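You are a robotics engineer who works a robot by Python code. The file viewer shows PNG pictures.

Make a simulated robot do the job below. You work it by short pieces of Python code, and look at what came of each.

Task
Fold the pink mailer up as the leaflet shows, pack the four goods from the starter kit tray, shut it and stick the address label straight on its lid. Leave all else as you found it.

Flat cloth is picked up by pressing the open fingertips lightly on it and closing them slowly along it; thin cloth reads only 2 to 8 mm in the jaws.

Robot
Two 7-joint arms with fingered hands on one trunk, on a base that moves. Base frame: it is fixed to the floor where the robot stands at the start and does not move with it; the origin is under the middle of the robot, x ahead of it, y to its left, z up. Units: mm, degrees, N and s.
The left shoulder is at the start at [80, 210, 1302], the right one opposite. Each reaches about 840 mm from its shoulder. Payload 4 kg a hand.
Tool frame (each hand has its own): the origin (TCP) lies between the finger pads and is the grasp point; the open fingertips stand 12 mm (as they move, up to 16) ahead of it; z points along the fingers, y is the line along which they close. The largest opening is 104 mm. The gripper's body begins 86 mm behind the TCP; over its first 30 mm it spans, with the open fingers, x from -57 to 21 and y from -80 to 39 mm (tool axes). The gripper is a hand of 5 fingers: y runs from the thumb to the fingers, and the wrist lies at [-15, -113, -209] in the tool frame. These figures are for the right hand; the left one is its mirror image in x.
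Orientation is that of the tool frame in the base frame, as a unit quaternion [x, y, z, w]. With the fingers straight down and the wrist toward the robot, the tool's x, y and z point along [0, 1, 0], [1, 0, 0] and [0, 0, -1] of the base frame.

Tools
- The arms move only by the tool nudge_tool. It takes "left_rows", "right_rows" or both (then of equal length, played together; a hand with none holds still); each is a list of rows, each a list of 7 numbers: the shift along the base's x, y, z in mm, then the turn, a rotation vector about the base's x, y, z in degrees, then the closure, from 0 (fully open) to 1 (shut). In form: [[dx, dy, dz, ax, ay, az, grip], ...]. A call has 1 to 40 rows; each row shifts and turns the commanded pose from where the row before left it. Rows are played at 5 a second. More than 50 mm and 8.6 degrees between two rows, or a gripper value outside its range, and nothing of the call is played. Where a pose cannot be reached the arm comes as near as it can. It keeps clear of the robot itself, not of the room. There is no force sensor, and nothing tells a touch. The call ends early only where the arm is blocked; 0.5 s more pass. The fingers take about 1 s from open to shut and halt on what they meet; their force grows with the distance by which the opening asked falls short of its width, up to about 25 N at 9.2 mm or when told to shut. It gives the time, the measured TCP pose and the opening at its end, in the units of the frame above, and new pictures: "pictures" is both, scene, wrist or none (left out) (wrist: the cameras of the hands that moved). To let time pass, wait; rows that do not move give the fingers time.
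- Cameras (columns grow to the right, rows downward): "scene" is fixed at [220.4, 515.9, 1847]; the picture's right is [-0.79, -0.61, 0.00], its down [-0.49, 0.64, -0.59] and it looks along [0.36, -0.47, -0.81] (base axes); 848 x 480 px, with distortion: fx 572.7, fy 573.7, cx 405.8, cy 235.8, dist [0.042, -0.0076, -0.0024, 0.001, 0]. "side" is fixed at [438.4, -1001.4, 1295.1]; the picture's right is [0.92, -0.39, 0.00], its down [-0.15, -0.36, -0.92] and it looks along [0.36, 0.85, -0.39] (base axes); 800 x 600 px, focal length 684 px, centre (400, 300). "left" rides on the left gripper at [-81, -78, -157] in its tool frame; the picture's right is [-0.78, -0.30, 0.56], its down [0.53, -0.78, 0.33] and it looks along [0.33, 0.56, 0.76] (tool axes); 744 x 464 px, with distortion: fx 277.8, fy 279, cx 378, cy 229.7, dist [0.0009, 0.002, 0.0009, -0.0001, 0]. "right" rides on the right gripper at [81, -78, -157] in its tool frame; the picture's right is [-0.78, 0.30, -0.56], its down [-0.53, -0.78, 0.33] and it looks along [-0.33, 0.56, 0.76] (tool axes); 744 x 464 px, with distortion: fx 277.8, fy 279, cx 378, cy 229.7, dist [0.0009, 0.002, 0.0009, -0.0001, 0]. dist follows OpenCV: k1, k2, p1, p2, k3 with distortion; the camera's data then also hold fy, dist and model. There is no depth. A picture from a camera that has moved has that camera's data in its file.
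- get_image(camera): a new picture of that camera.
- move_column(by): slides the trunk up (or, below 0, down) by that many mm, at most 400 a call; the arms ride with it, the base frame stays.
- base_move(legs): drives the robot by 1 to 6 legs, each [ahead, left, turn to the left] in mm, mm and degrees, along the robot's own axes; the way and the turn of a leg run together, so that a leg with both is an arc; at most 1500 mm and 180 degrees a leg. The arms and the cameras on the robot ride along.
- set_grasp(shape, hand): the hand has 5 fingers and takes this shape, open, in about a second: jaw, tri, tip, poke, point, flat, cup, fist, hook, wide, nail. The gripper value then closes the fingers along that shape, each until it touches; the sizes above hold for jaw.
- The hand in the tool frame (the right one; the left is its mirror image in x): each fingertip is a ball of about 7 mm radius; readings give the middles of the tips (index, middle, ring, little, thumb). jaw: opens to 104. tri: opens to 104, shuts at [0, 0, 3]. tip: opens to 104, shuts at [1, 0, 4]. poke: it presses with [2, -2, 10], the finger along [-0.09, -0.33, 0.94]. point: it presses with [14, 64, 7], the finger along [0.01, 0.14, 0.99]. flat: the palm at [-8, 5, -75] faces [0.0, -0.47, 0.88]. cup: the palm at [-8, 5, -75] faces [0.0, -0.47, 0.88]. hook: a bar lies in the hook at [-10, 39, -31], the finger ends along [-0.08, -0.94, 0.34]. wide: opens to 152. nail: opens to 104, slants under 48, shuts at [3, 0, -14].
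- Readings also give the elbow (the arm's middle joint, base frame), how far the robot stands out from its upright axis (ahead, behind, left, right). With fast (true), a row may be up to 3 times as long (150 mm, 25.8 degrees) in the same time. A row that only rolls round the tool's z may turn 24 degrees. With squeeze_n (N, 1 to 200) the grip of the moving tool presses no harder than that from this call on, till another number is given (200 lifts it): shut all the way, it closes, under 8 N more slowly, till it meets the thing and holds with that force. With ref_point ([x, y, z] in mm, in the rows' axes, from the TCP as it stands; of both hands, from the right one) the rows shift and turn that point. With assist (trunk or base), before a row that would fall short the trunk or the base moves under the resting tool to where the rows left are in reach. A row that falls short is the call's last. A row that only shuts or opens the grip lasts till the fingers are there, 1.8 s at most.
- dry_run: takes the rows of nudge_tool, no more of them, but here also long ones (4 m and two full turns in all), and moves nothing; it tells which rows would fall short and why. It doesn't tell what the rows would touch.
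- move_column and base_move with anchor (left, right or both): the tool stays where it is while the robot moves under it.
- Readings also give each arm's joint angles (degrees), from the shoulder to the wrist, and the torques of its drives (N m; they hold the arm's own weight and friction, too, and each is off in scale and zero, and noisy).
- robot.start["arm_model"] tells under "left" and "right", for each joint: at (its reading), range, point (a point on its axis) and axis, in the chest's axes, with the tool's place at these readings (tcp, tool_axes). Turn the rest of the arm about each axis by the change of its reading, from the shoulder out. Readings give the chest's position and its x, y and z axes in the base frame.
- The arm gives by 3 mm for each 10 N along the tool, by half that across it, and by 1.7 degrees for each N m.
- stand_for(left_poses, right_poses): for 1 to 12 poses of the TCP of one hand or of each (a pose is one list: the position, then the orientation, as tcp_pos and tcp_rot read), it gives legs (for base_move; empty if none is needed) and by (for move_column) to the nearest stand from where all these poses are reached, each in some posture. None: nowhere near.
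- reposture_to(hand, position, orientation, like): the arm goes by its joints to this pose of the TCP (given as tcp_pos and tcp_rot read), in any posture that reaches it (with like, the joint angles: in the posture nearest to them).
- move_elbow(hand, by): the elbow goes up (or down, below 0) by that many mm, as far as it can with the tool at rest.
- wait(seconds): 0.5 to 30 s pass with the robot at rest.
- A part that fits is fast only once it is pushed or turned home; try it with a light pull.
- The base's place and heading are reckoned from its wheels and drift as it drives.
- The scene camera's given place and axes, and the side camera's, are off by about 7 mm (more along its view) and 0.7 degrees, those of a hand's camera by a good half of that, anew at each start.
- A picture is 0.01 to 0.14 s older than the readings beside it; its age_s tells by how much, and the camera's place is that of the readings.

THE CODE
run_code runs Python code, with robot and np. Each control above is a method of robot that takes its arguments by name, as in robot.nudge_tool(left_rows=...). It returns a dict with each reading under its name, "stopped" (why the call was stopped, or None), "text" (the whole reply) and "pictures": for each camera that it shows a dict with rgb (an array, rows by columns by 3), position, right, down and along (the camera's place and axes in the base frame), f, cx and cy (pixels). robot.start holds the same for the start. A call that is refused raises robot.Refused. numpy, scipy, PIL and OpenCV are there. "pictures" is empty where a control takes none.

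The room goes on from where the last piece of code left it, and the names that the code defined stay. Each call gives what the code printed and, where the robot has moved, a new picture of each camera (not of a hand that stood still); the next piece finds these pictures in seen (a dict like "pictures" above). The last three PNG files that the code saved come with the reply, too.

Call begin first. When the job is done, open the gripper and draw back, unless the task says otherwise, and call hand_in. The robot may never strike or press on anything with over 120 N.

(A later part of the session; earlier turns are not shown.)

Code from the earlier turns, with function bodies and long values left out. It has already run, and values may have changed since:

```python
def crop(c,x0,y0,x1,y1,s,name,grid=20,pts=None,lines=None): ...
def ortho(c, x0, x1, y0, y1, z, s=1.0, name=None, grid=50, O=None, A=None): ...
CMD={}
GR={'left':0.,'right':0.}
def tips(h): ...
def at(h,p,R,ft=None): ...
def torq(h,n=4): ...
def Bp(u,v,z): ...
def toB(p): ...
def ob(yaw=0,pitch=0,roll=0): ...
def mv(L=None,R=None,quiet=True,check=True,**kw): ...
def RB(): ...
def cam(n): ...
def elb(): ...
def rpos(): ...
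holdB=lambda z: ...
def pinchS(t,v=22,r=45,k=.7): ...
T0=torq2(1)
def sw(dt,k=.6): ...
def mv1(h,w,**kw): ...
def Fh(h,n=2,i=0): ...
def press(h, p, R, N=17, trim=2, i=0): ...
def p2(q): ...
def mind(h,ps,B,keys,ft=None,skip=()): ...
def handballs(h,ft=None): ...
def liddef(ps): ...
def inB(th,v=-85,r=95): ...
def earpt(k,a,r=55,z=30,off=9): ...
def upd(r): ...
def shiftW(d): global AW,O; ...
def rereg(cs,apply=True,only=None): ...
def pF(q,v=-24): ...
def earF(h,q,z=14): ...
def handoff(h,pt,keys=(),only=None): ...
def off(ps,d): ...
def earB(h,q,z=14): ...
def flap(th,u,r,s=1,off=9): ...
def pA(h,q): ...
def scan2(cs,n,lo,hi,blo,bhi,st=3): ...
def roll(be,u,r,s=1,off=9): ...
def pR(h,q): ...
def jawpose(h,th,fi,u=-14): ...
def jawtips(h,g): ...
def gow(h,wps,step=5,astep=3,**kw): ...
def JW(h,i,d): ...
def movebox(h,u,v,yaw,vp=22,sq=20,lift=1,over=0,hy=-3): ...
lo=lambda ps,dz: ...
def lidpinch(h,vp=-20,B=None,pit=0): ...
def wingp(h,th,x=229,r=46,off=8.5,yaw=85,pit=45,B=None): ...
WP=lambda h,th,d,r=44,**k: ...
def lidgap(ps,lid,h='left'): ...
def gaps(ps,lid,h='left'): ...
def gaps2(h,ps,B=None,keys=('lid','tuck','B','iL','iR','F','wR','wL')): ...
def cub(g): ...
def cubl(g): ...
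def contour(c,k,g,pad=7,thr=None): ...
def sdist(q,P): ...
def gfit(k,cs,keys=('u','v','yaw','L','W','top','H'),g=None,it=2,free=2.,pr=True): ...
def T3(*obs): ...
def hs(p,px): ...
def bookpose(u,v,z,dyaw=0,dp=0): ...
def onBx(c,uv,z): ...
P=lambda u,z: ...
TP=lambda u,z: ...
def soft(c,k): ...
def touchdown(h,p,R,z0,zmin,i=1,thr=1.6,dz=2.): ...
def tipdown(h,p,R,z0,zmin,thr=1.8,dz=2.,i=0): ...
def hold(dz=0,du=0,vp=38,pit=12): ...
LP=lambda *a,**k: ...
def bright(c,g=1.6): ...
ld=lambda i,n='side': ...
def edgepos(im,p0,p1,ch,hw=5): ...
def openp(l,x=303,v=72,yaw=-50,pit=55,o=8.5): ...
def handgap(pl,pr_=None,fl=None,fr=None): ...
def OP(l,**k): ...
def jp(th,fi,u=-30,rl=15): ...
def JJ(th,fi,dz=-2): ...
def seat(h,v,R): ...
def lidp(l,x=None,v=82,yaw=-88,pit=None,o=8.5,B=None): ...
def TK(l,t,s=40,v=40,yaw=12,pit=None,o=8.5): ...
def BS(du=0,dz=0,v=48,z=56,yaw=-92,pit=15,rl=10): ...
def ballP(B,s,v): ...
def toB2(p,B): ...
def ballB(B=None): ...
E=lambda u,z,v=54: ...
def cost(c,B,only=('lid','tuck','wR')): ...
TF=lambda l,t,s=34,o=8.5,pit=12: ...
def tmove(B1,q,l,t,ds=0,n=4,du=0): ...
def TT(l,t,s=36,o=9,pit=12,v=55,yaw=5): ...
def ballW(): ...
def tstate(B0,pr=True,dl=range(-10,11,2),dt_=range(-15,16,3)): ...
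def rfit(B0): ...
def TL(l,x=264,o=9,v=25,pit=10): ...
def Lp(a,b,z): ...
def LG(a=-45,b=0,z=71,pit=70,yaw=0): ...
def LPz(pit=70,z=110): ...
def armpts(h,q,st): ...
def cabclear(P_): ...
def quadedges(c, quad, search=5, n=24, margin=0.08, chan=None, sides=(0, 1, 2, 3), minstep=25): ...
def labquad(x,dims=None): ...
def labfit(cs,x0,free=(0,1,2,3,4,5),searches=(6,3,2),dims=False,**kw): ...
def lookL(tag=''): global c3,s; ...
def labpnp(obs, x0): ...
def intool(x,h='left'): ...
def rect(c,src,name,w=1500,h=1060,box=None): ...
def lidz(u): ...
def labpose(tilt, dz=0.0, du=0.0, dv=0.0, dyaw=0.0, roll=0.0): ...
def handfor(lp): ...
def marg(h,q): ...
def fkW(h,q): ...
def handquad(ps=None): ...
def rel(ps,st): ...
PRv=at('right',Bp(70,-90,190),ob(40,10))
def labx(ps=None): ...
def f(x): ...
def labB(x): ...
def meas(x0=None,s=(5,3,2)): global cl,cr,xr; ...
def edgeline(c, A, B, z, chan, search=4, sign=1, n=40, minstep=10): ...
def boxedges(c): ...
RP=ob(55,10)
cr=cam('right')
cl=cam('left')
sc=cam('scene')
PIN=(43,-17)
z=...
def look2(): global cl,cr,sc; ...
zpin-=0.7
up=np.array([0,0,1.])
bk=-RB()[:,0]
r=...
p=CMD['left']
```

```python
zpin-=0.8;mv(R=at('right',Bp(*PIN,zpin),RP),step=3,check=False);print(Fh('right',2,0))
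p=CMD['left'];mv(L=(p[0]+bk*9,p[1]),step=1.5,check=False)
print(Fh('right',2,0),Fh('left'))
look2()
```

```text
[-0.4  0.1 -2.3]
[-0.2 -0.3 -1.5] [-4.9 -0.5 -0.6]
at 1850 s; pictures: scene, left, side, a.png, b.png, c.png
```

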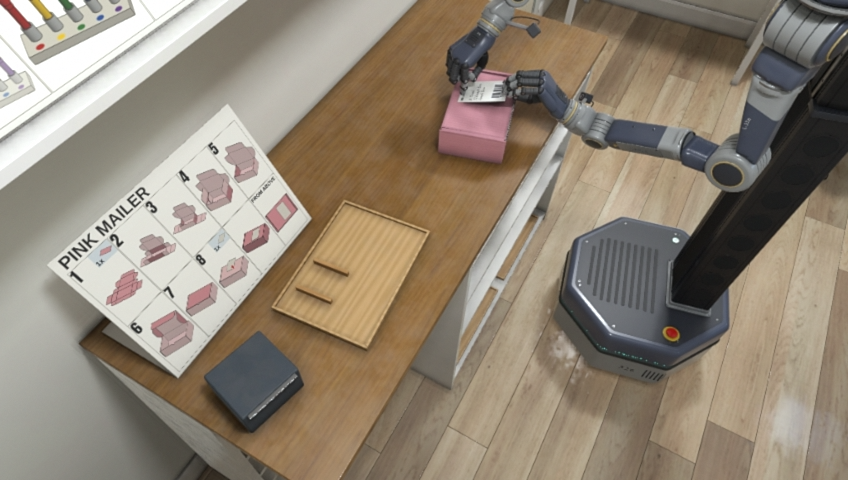

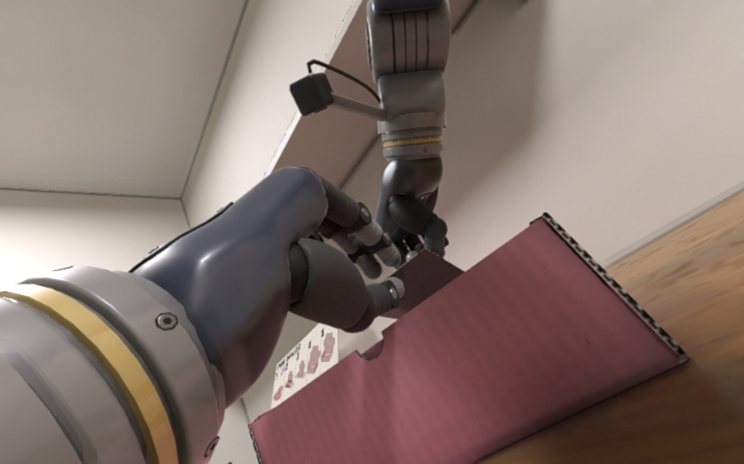

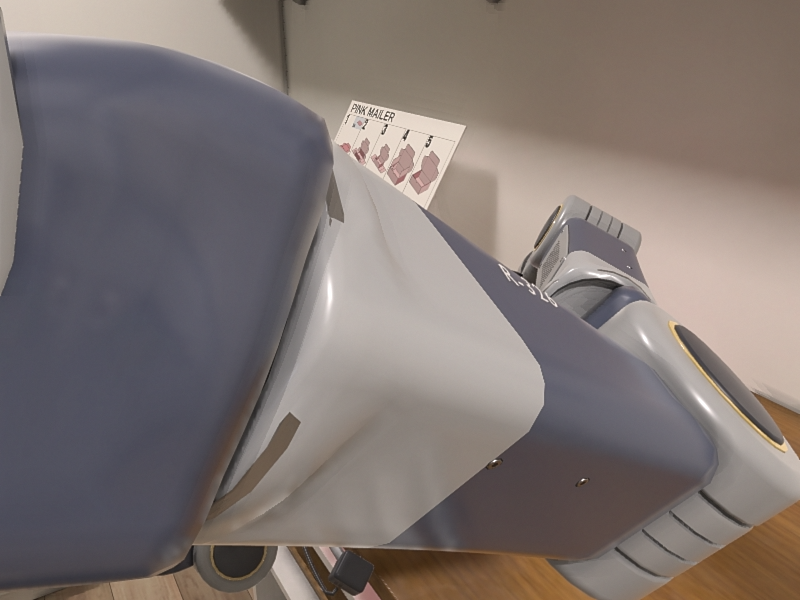

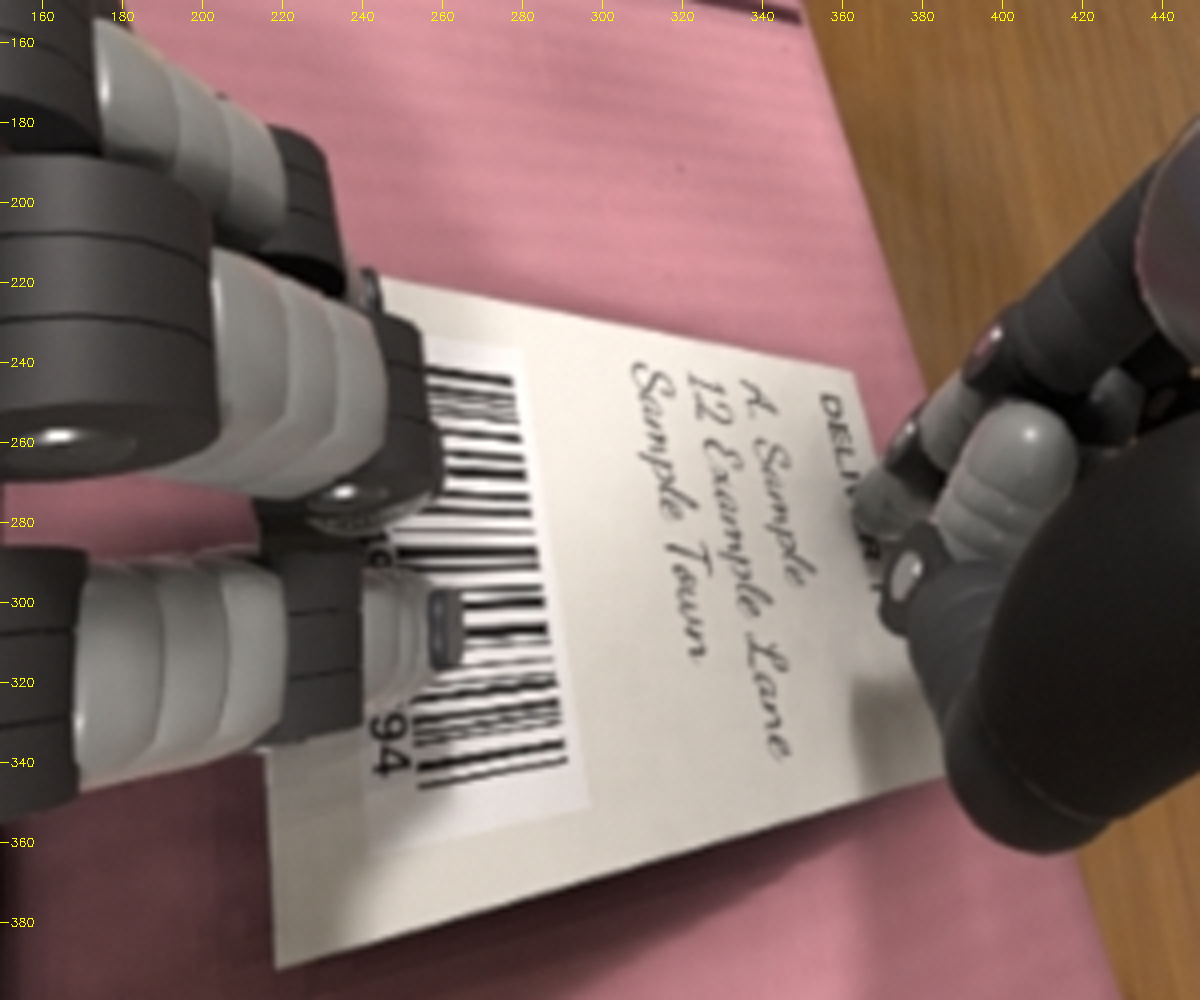

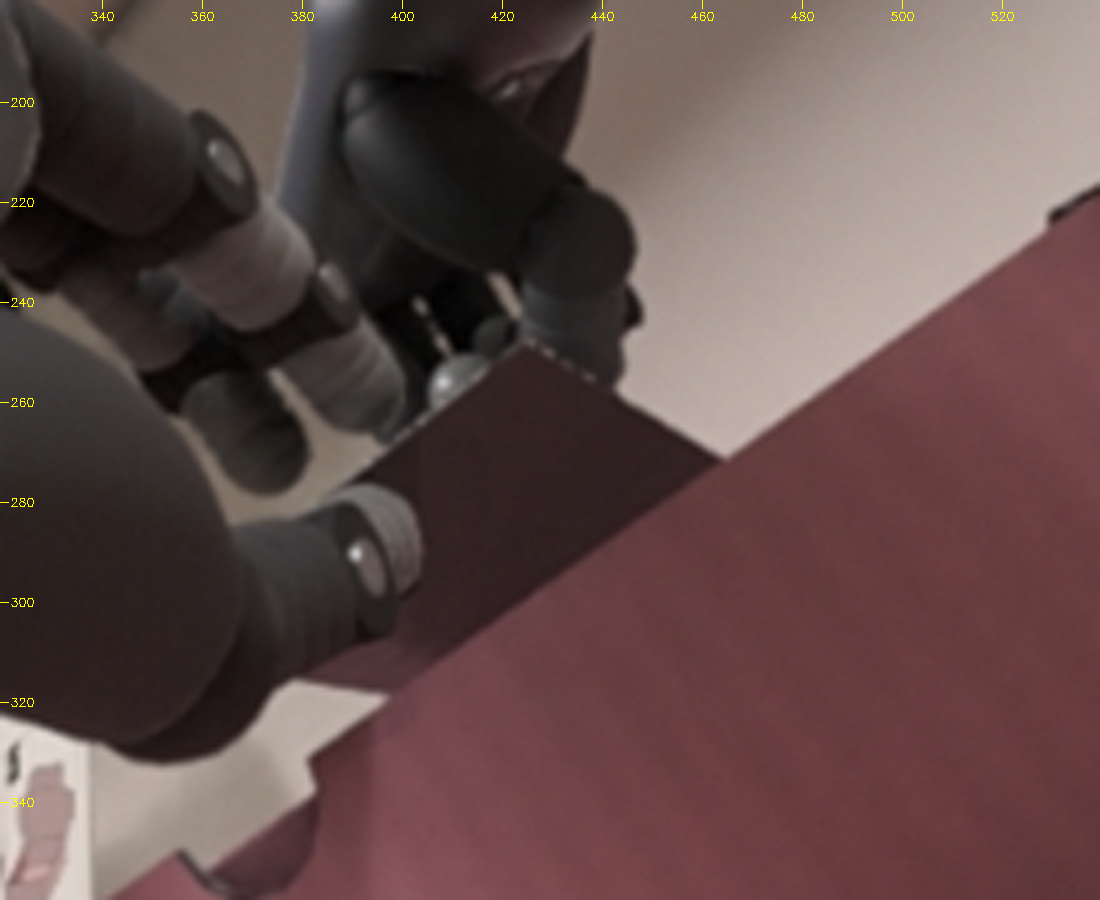

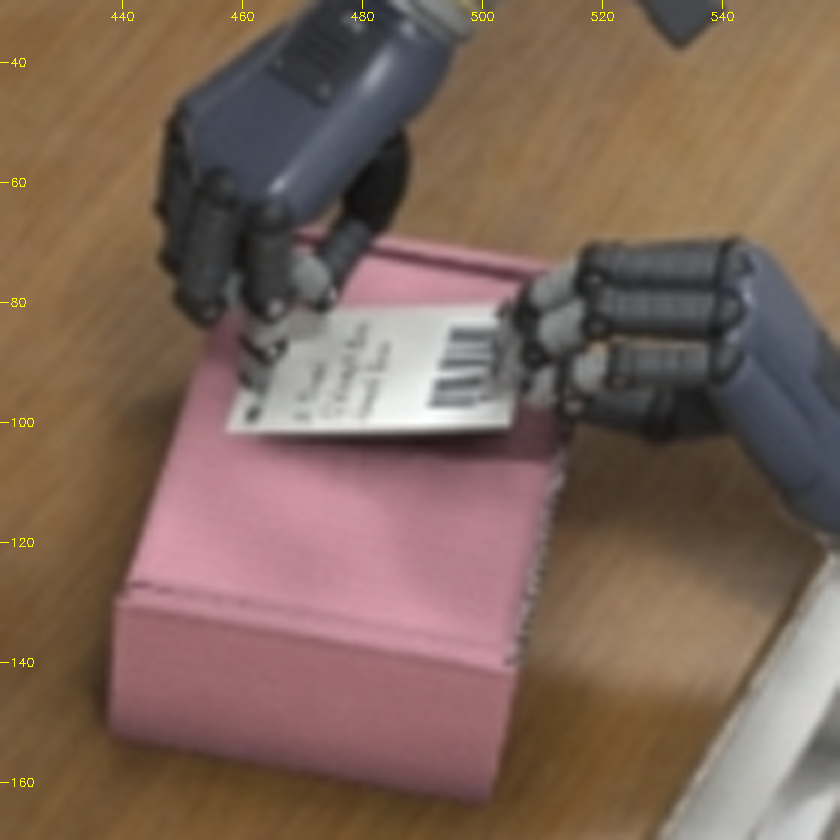

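```python
zpin-=1.0;mv(R=at('right',Bp(*PIN,zpin),RP),step=3,check=False);print(Fh('right',2,0))
p=CMD['left'];mv(L=(p[0]+bk*20,p[1]),step=1.5,check=False)
print(Fh('right',2,0),Fh('left'),toB(tips('right')[0]))
look2()
```

```text
[-0.3 -0.  -3.2]
[-0.   0.3 -0.7] [-6.5 -0.9 -0.7] [ 47.3 -14.2  81.3]
at 1856 s; pictures: scene, left, side, a.png, b.png, c.png
```

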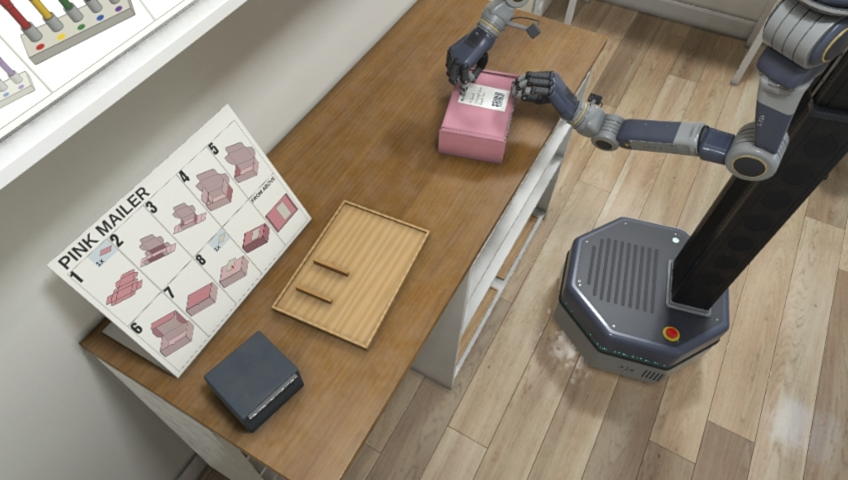

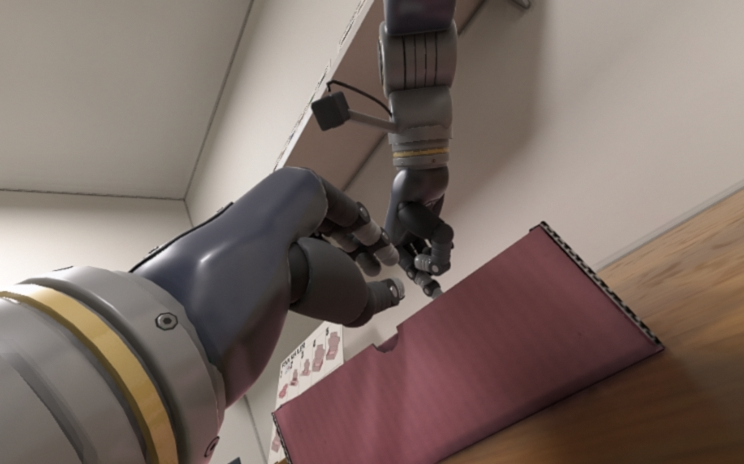

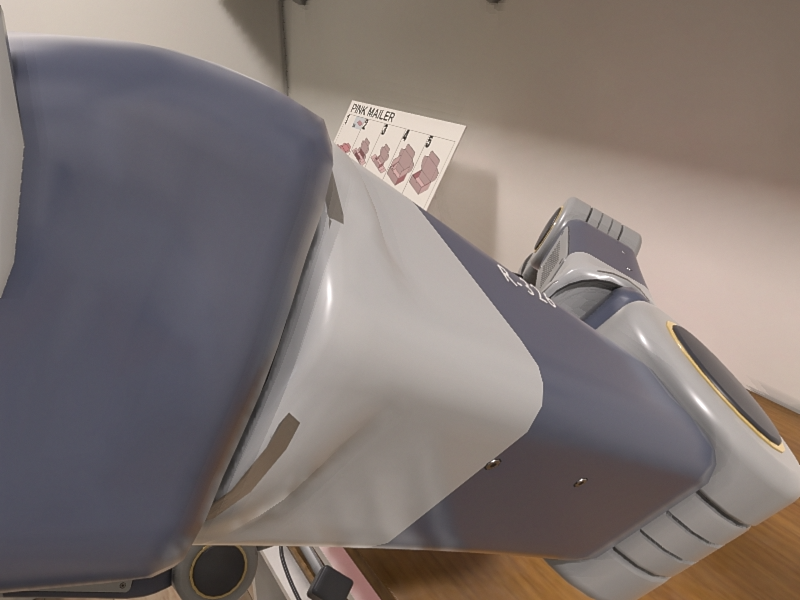

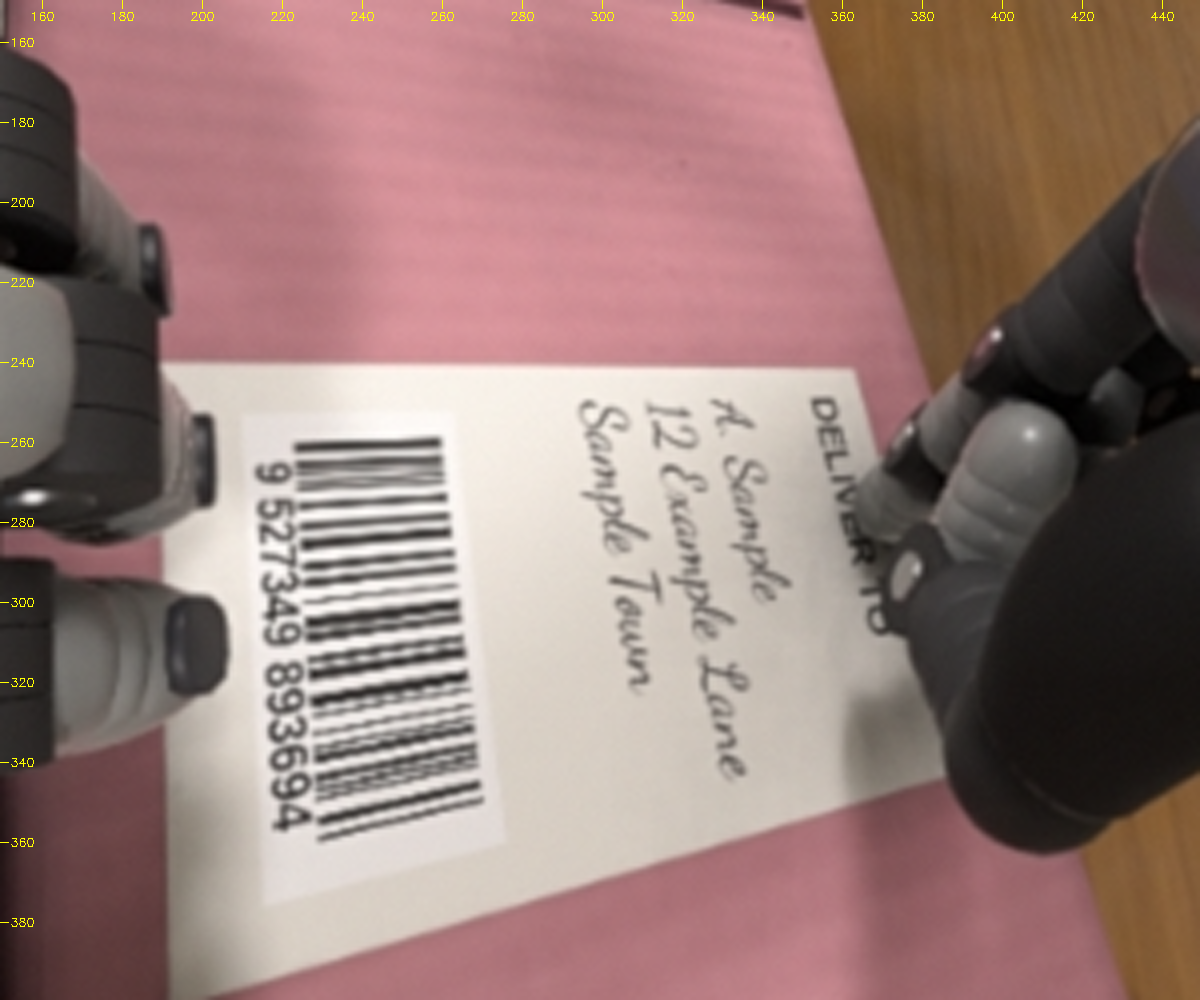

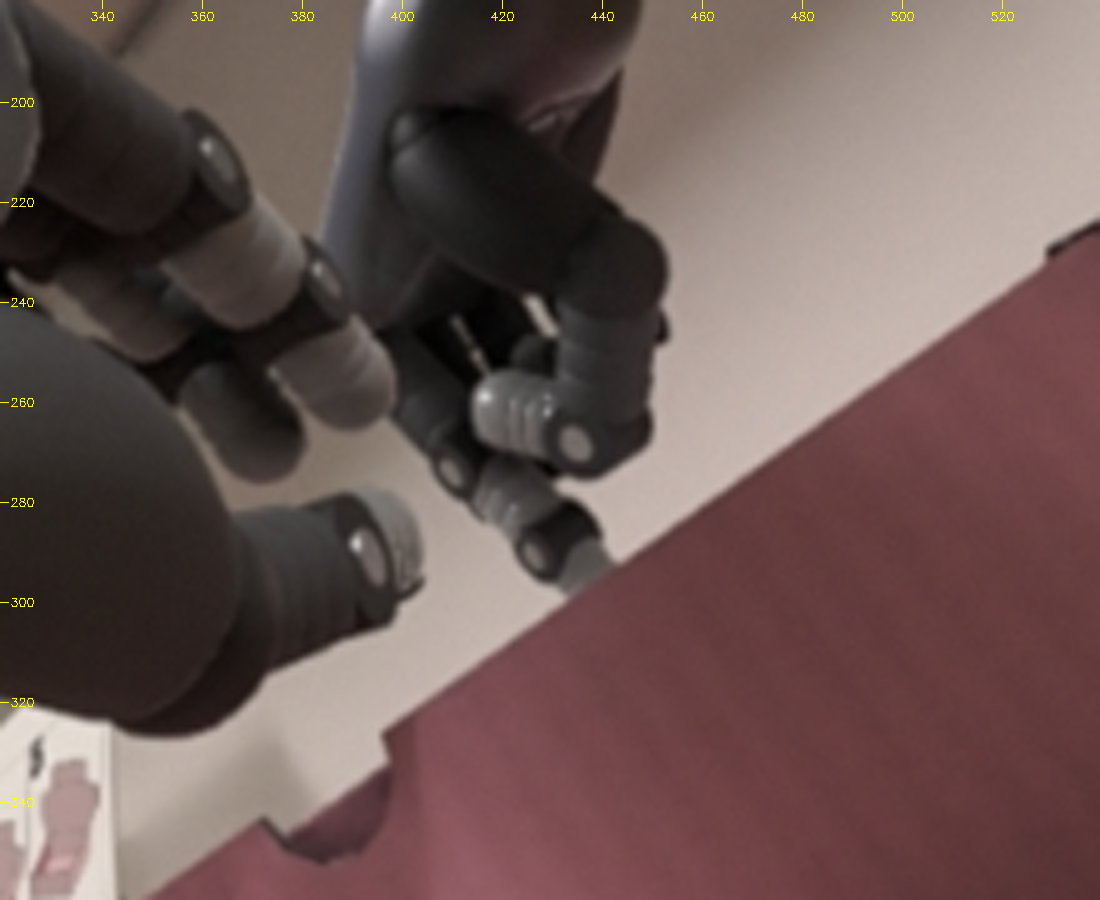

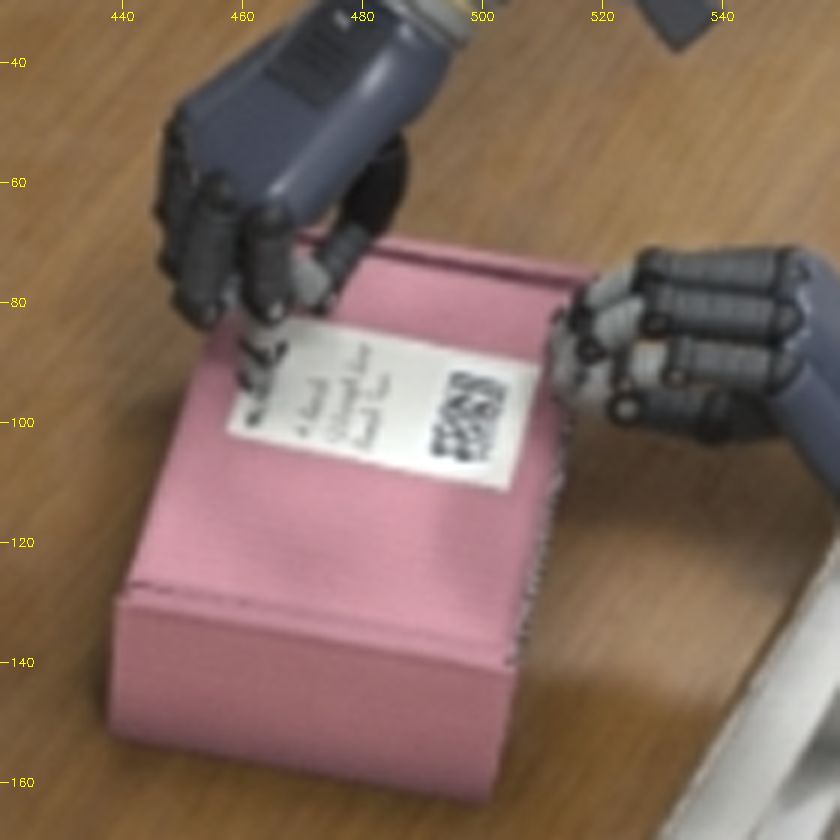

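```python
mv(R=at('right',Bp(*PIN,95),RP),step=3)
mv(R=PRv,step=15,astep=3)
p=CMD['left'];mv(L=[(p[0]+bk*25+up*10,p[1]),(p[0]+bk*30+up*25+RB()[:,1]*150,p[1])],step=15);elb()
def check(name='a.png'):
    global cr
    cr=cam('right');boxedges(cr)
    zl=lambda p:lidz(p[0])+1.3
    print('far  ',edgeline(cr,(55,14),(55,-48),zl,(0,1,0)))
    print('near ',edgeline(cr,(-55,-48),(-55,14),zl,(0,1,0)))
    print('lab L',edgeline(cr,(-48,20),(48,20),zl,(0,1,0)))
    print('lab R',edgeline(cr,(48,-54),(-48,-54),zl,(0,1,0)))
    ortho(cr,-90,100,-135,135,73,s=4,name=name,grid=20,O=Bp(0,0,0),A=RB())
check()
```

```text
elbows W [-635.7  -89.1  164.8] [-181.6 -463.7  323.4] q [ 22. -18.  -9.  86. -21.  47.  11.] [ 12.  68. -61.  55.  63. -53. -11.]
back  {'mid': [72.2, 0.0], 'ang': 0.13, 'n': 40, 'sd': 0.07}
right {'mid': [15.0, -113.6], 'ang': 0.13, 'n': 40, 'sd': 0.03}
left  {'mid': [20.0, 116.2], 'ang': 0.11, 'n': 40, 'sd': 0.12}
far   {'mid': [53.1, -17.0], 'ang': -1.23, 'n': 40, 'sd': 0.03}
near  {'mid': [-56.4, -17.0], 'ang': -1.27, 'n': 40, 'sd': 0.02}
lab L {'mid': [0.0, 18.2], 'ang': -1.32, 'n': 40, 'sd': 0.05}
lab R {'mid': [0.0, -55.0], 'ang': -1.3, 'n': 40, 'sd': 0.03}
at 1864 s; pictures: scene, right, left, side, a.png
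```

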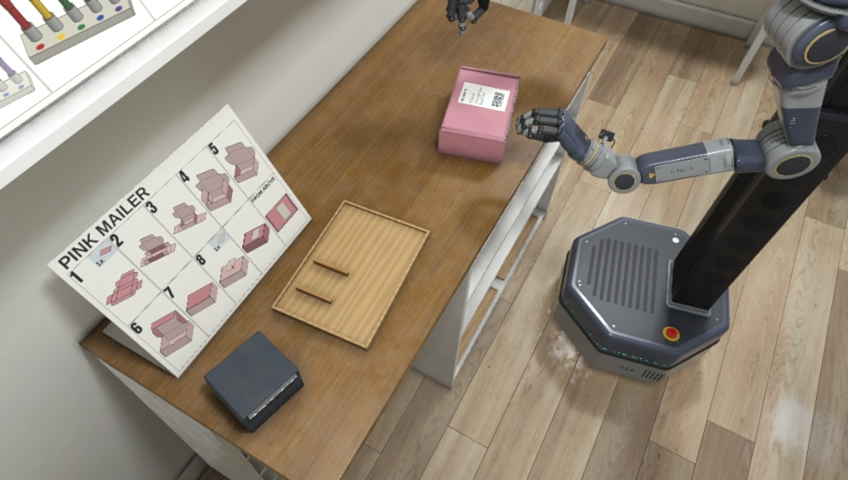

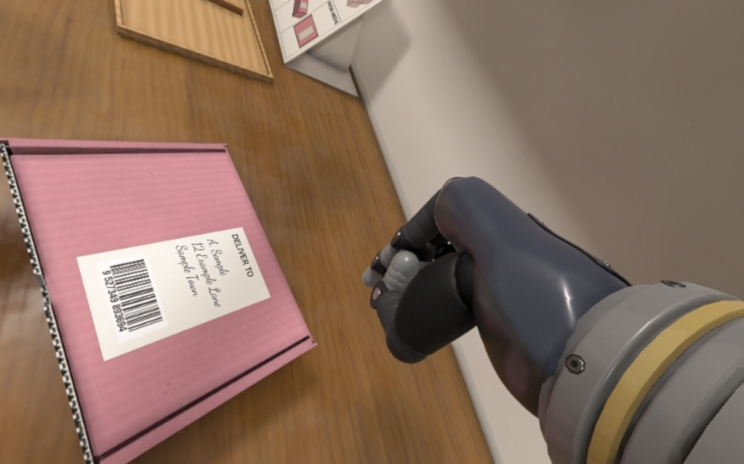

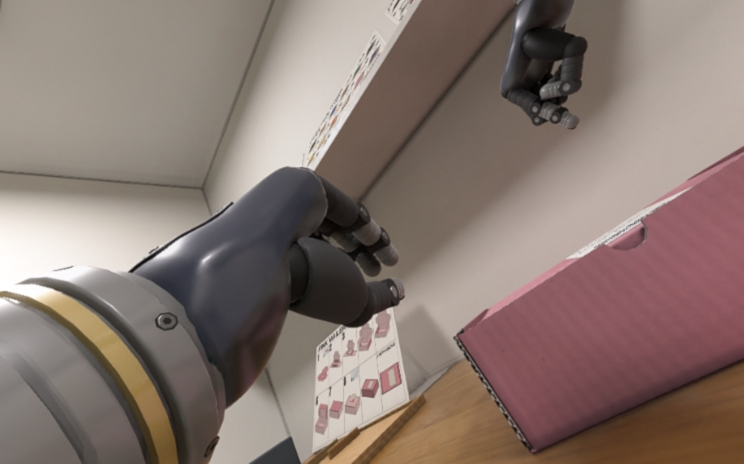

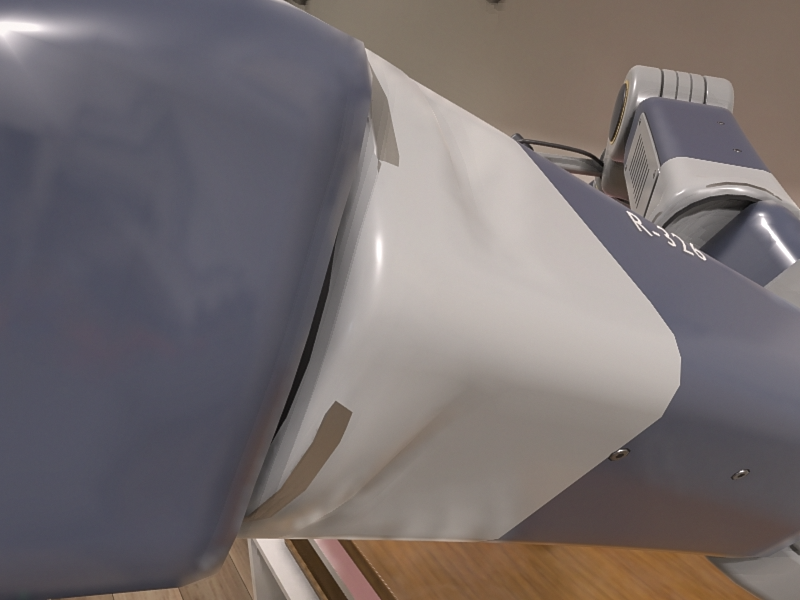

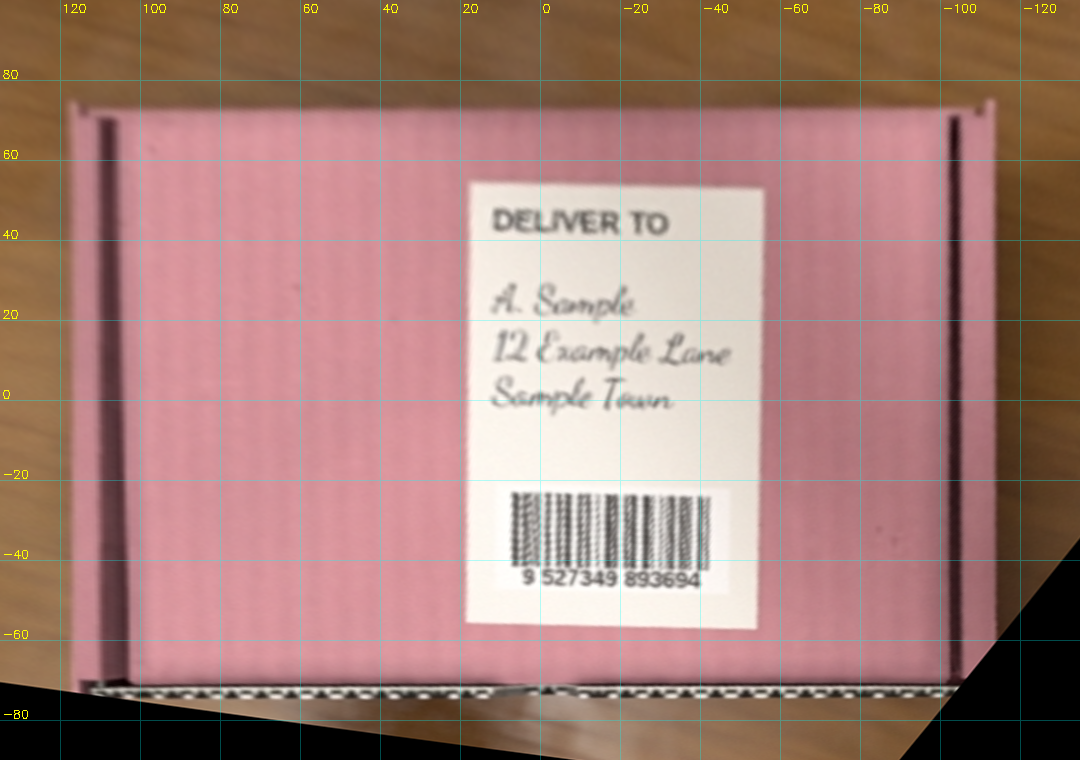

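```python
print(handgap(CMD['left'],at('right',Bp(-49,25,80),RP)))
p=CMD['left'];mv(L=(p[0]+RB()[:,1]*70,p[1]),step=15)
print(handgap(CMD['left'],at('right',Bp(-49,25,80),RP)))
mv(R=[at('right',Bp(-49,25,130),RP),at('right',Bp(-49,25,87),RP)],step=15,astep=3)
T0['right']=torq('right',2);z=87
while z>74:
    z-=1.;mv(R=at('right',Bp(-49,25,z),RP),step=3,check=False);F=Fh('right',2,0)
    print(z,F,toB(tips('right')[0]).round(1))
    if F[2]<-.7: break
zt=z
cr=cam('right');crop(cr,280,180,520,440,4,'a.png')
ortho(cr,-90,100,-135,135,71,s=4,name='b.png',grid=20,O=Bp(0,0,0),A=RB());
```

```text
indexD-indexP 81
indexD-indexP 142
86.0 [-0.1 -0.   0.1] [-46.6  26.8  87.2]
85.0 [-0. -0.  0.] [-46.4  26.   85.9]
84.0 [ 0. -0. -0.] [-46.1  25.   86.7]
83.0 [-0.1 -0.1  0.1] [-46.   24.7  85.1]
82.0 [-0.1  0.1 -0.1] [-46.   24.7  85.1]
81.0 [-0.1 -0.2  0.2] [-46.5  24.8  81.8]
80.0 [-0. -0. -0.] [-46.2  25.7  81.5]
79.0 [-0.1 -0.1  0.1] [-45.3  25.4  80.2]
78.0 [-0.4  0.1 -2.6] [-48.1  25.2  79.7]
at 1885 s; pictures: scene, right, left, side, a.png, b.png
```

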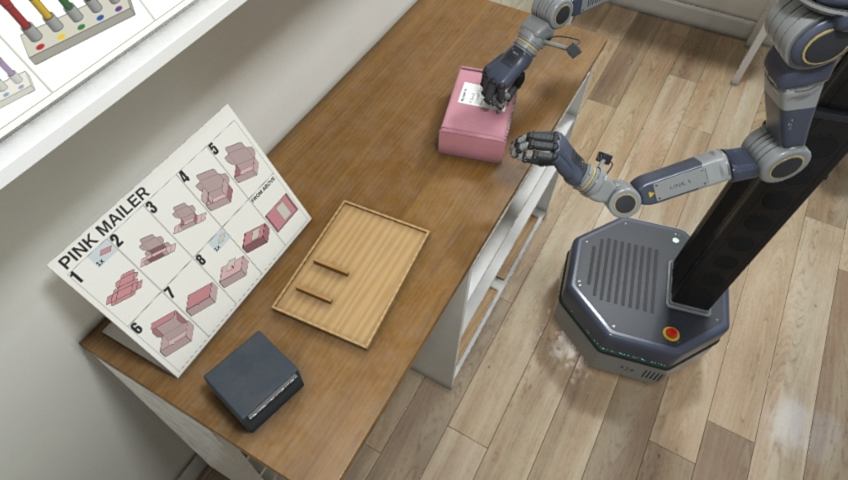

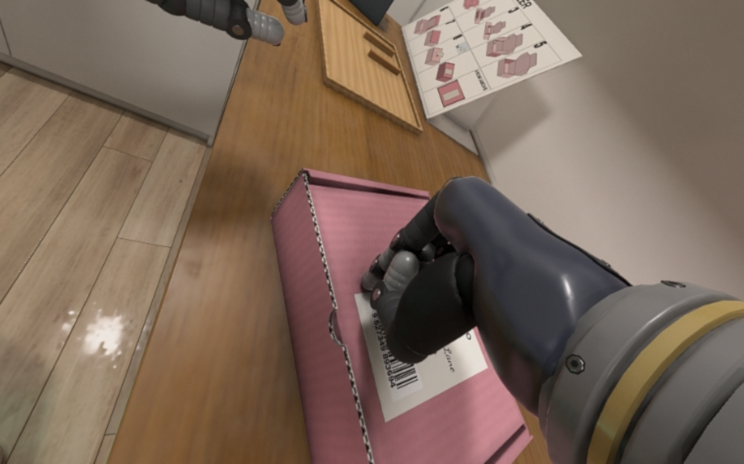

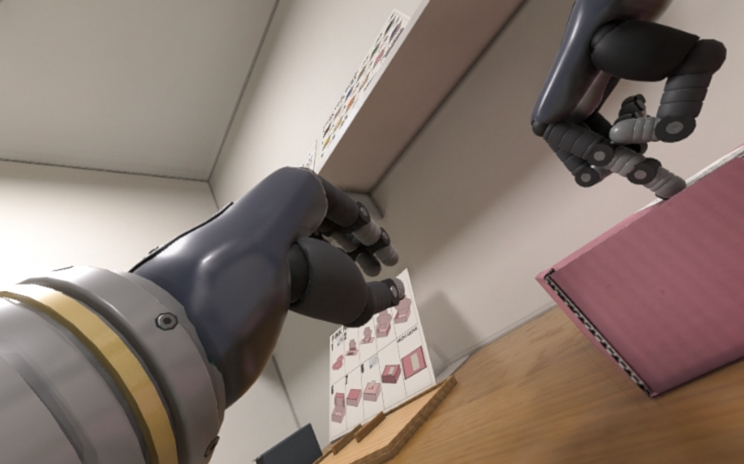

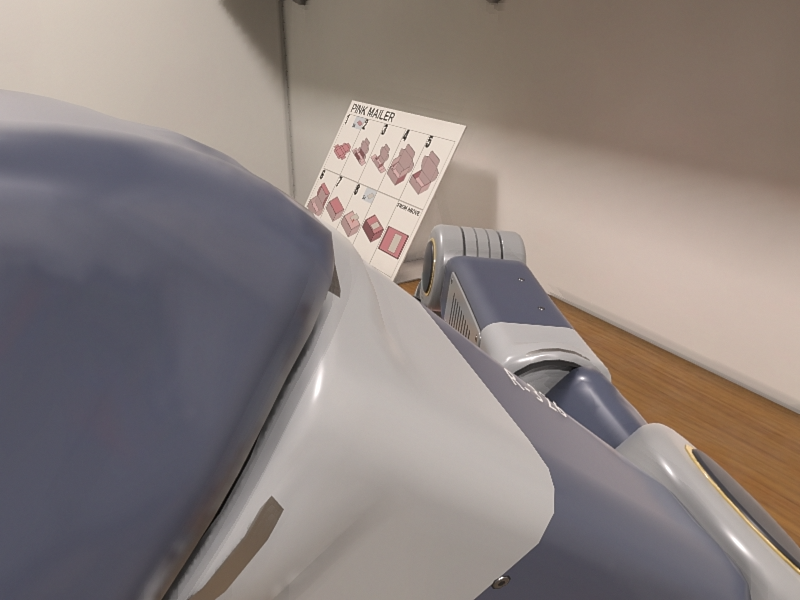

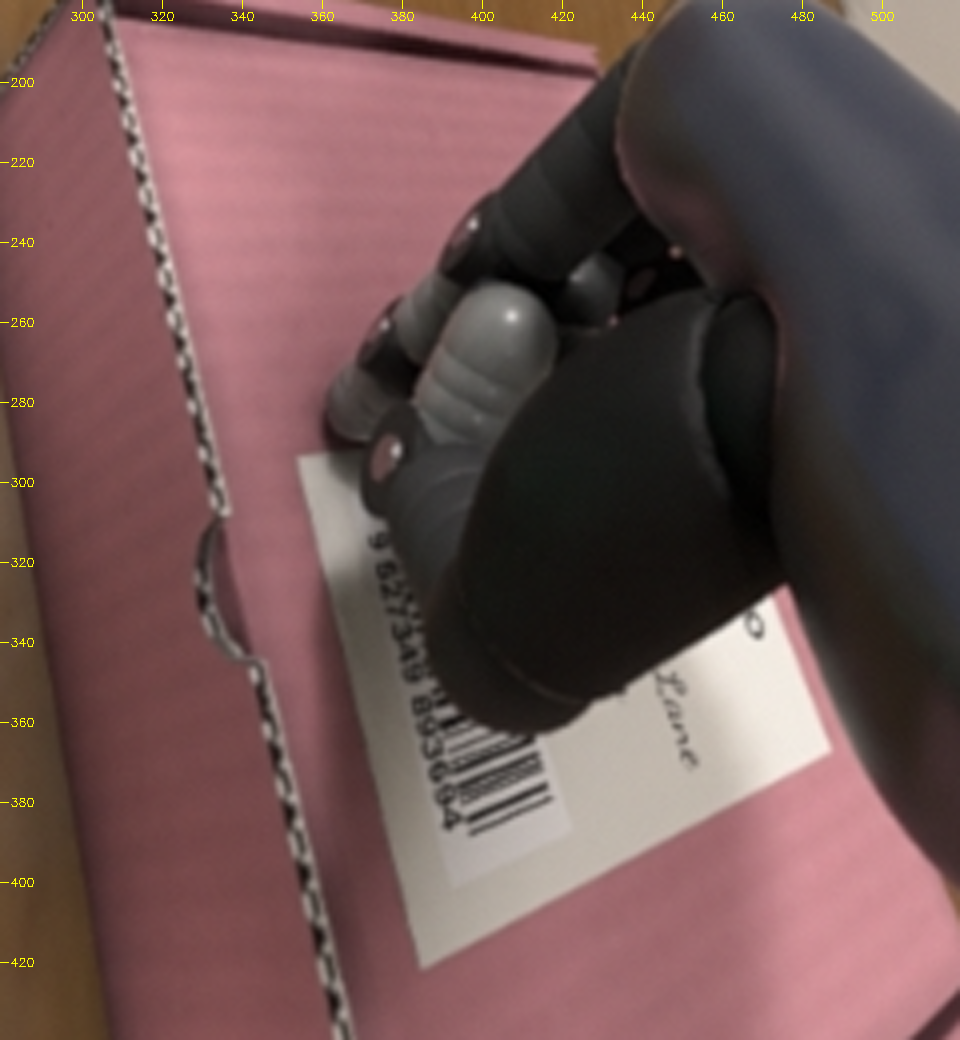

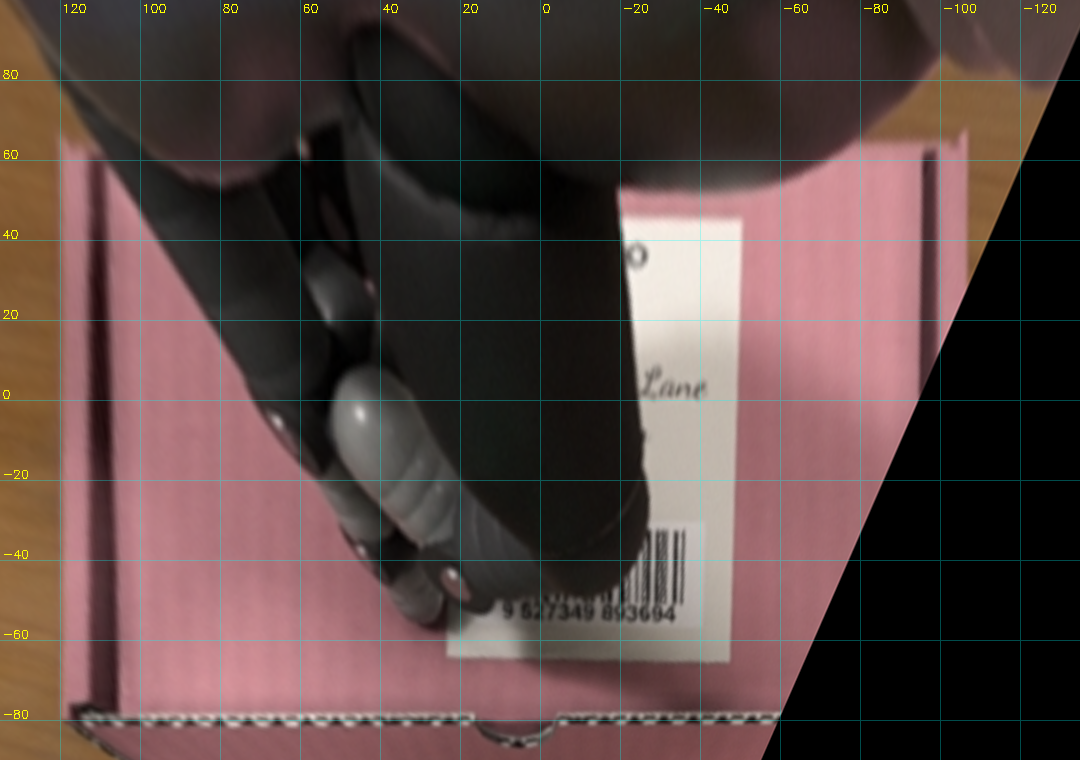

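```python
def trk(c):
    a=edgeline(c,(38,-49),(-58,-48),71,(0,1,0),search=7)
    n=edgeline(c,(-65,-42),(-65,-8),71,(0,1,0),search=5)
    b=edgeline(c,(62,-107),(30,-107),71,(0,0,1),search=6)
    l=edgeline(c,(-70,120),(55,120),71,(0,0,1),search=6)
    print('  labR',a,'\n  near',n,'\n  boxR',b,'boxL',l)
    return a['ang']-l['ang']
a0=trk(cr);print(a0)
v=25;zt=78.5
for i in range(9):
    v-=1;mv(R=at('right',Bp(-49,v,zt),RP),step=3,check=False);F=Fh('right',1,0)
    cr=cam('right');print(v,F,toB(tips('right')[0]).round(1));a=trk(cr);print('   turned',round(a-a0,2))
    if a-a0>0.95 or np.hypot(F[0],F[1])>2 or F[2]<-4: break
crop(cr,280,180,520,440,4,'a.png');
```

```text
labR {'mid': [-10.0, -48.9], 'ang': -1.01, 'n': 40, 'sd': 0.02} 
  near {'mid': [-65.1, -25.0], 'ang': -1.3, 'n': 40, 'sd': 0.07} 
  boxR {'mid': [46.0, -106.7], 'ang': -0.27, 'n': 40, 'sd': 0.03} boxL {'mid': [-7.5, 119.6], 'ang': 0.13, 'n': 40, 'sd': 0.11}
-1.1400000000000001
24 [ 0.4  0.5 -1.3] [-45.3  24.7  80.3]
  labR {'mid': [-10.0, -48.4], 'ang': -1.04, 'n': 40, 'sd': 0.02} 
  near {'mid': [-66.6, -25.0], 'ang': -1.18, 'n': 40, 'sd': 0.05} 
  boxR {'mid': [46.0, -106.1], 'ang': -0.35, 'n': 40, 'sd': 0.04} boxL {'mid': [-7.5, 120.1], 'ang': 0.1, 'n': 40, 'sd': 0.12}
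   turned 0.0
23 [ 0.5 -0.2 -1.9] [-46.2  24.4  79.7]
  labR {'mid': [-10.0, -48.7], 'ang': -1.08, 'n': 40, 'sd': 0.02} 
  near {'mid': [-64.7, -25.0], 'ang': -1.26, 'n': 40, 'sd': 0.04} 
  boxR {'mid': [46.0, -106.9], 'ang': -0.31, 'n': 40, 'sd': 0.04} boxL {'mid': [-7.5, 120.4], 'ang': 0.13, 'n': 39, 'sd': 0.11}
   turned -0.07
22 [ 0.  -1.5 -2. ] [-45.5  23.6  81. ]
  labR {'mid': [-10.0, -48.8], 'ang': -1.07, 'n': 40, 'sd': 0.02} 
  near {'mid': [-64.7, -25.0], 'ang': -0.99, 'n': 36, 'sd': 0.06} 
  boxR {'mid': [46.0, -106.9], 'ang': -0.29, 'n': 40, 'sd': 0.04} boxL {'mid': [-7.5, 120.4], 'ang': 0.14, 'n': 40, 'sd': 0.11}
   turned -0.07
21 [ 0.2  0.5 -1.3] [-47.   22.   78.1]
  labR {'mid': [-10.0, -50.4], 'ang': -0.97, 'n': 40, 'sd': 0.02} 
  near {'mid': [-65.6, -25.0], 'ang': -0.87, 'n': 40, 'sd': 0.1} 
  boxR {'mid': [46.0, -107.9], 'ang': -0.27, 'n': 40, 'sd': 0.04} boxL {'mid': [-7.5, 117.2], 'ang': 0.17, 'n': 39, 'sd': 0.12}
   turned 0.0
20 [ 0.3 -0.3 -1.7] [-45.5  21.2  79.8]
  labR {'mid': [-10.0, -49.9], 'ang': -1.15, 'n': 40, 'sd': 0.02} 
  near {'mid': [-64.7, -25.0], 'ang': -1.17, 'n': 40, 'sd': 0.08} 
  boxR {'mid': [46.0, -108.0], 'ang': -0.39, 'n': 40, 'sd': 0.03} boxL {'mid': [-7.5, 119.0], 'ang': -0.02, 'n': 40, 'sd': 0.14}
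   turned 0.01
19 [ 0.9 -0.2 -2.3] [-45.7  20.6  80.6]
  labR {'mid': [-10.0, -49.9], 'ang': -1.03, 'n': 40, 'sd': 0.02} 
  near {'mid': [-66.2, -25.0], 'ang': -1.37, 'n': 40, 'sd': 0.06} 
  boxR {'mid': [46.0, -107.5], 'ang': -0.37, 'n': 40, 'sd': 0.03} boxL {'mid': [-7.5, 118.0], 'ang': 0.06, 'n': 40, 'sd': 0.11}
   turned 0.05
18 [-0.5 -1.3 -2.5] [-47.4  19.8  81.1]
  labR {'mid': [-10.0, -50.0], 'ang': -0.94, 'n': 40, 'sd': 0.02} 
  near {'mid': [-65.7, -25.0], 'ang': -1.35, 'n': 40, 'sd': 0.04} 
  boxR {'mid': [46.0, -107.6], 'ang': -0.21, 'n': 40, 'sd': 0.03} boxL {'mid': [-7.5, 118.3], 'ang': 0.11, 'n': 40, 'sd': 0.12}
   turned 0.09
17 [ 0.   0.3 -0.9] [-52.9  11.9  79.7]
  labR {'mid': [-10.0, -49.3], 'ang': -1.03, 'n': 40, 'sd': 0.02} 
  near {'mid': [-64.2, -25.0], 'ang': -1.05, 'n': 40, 'sd': 0.04} 
  boxR {'mid': [46.0, -107.5], 'ang': -0.24, 'n': 40, 'sd': 0.04} boxL {'mid': [-7.5, 120.1], 'ang': 0.04, 'n': 39, 'sd': 0.12}
   turned 0.07
16 [ 0.2  0.4 -1.3] [-46.6  15.4  79.2]
  labR {'mid': [-10.0, -48.1], 'ang': -0.96, 'n': 40, 'sd': 0.02} 
  near {'mid': [-64.4, -25.0], 'ang': -1.38, 'n': 40, 'sd': 0.07} 
  boxR {'mid': [46.0, -106.3], 'ang': -0.15, 'n': 40, 'sd': 0.03} boxL {'mid': [-7.5, 122.3], 'ang': 0.09, 'n': 40, 'sd': 0.13}
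   turned 0.09
at 1894 s; pictures: scene, right, side, a.png
```

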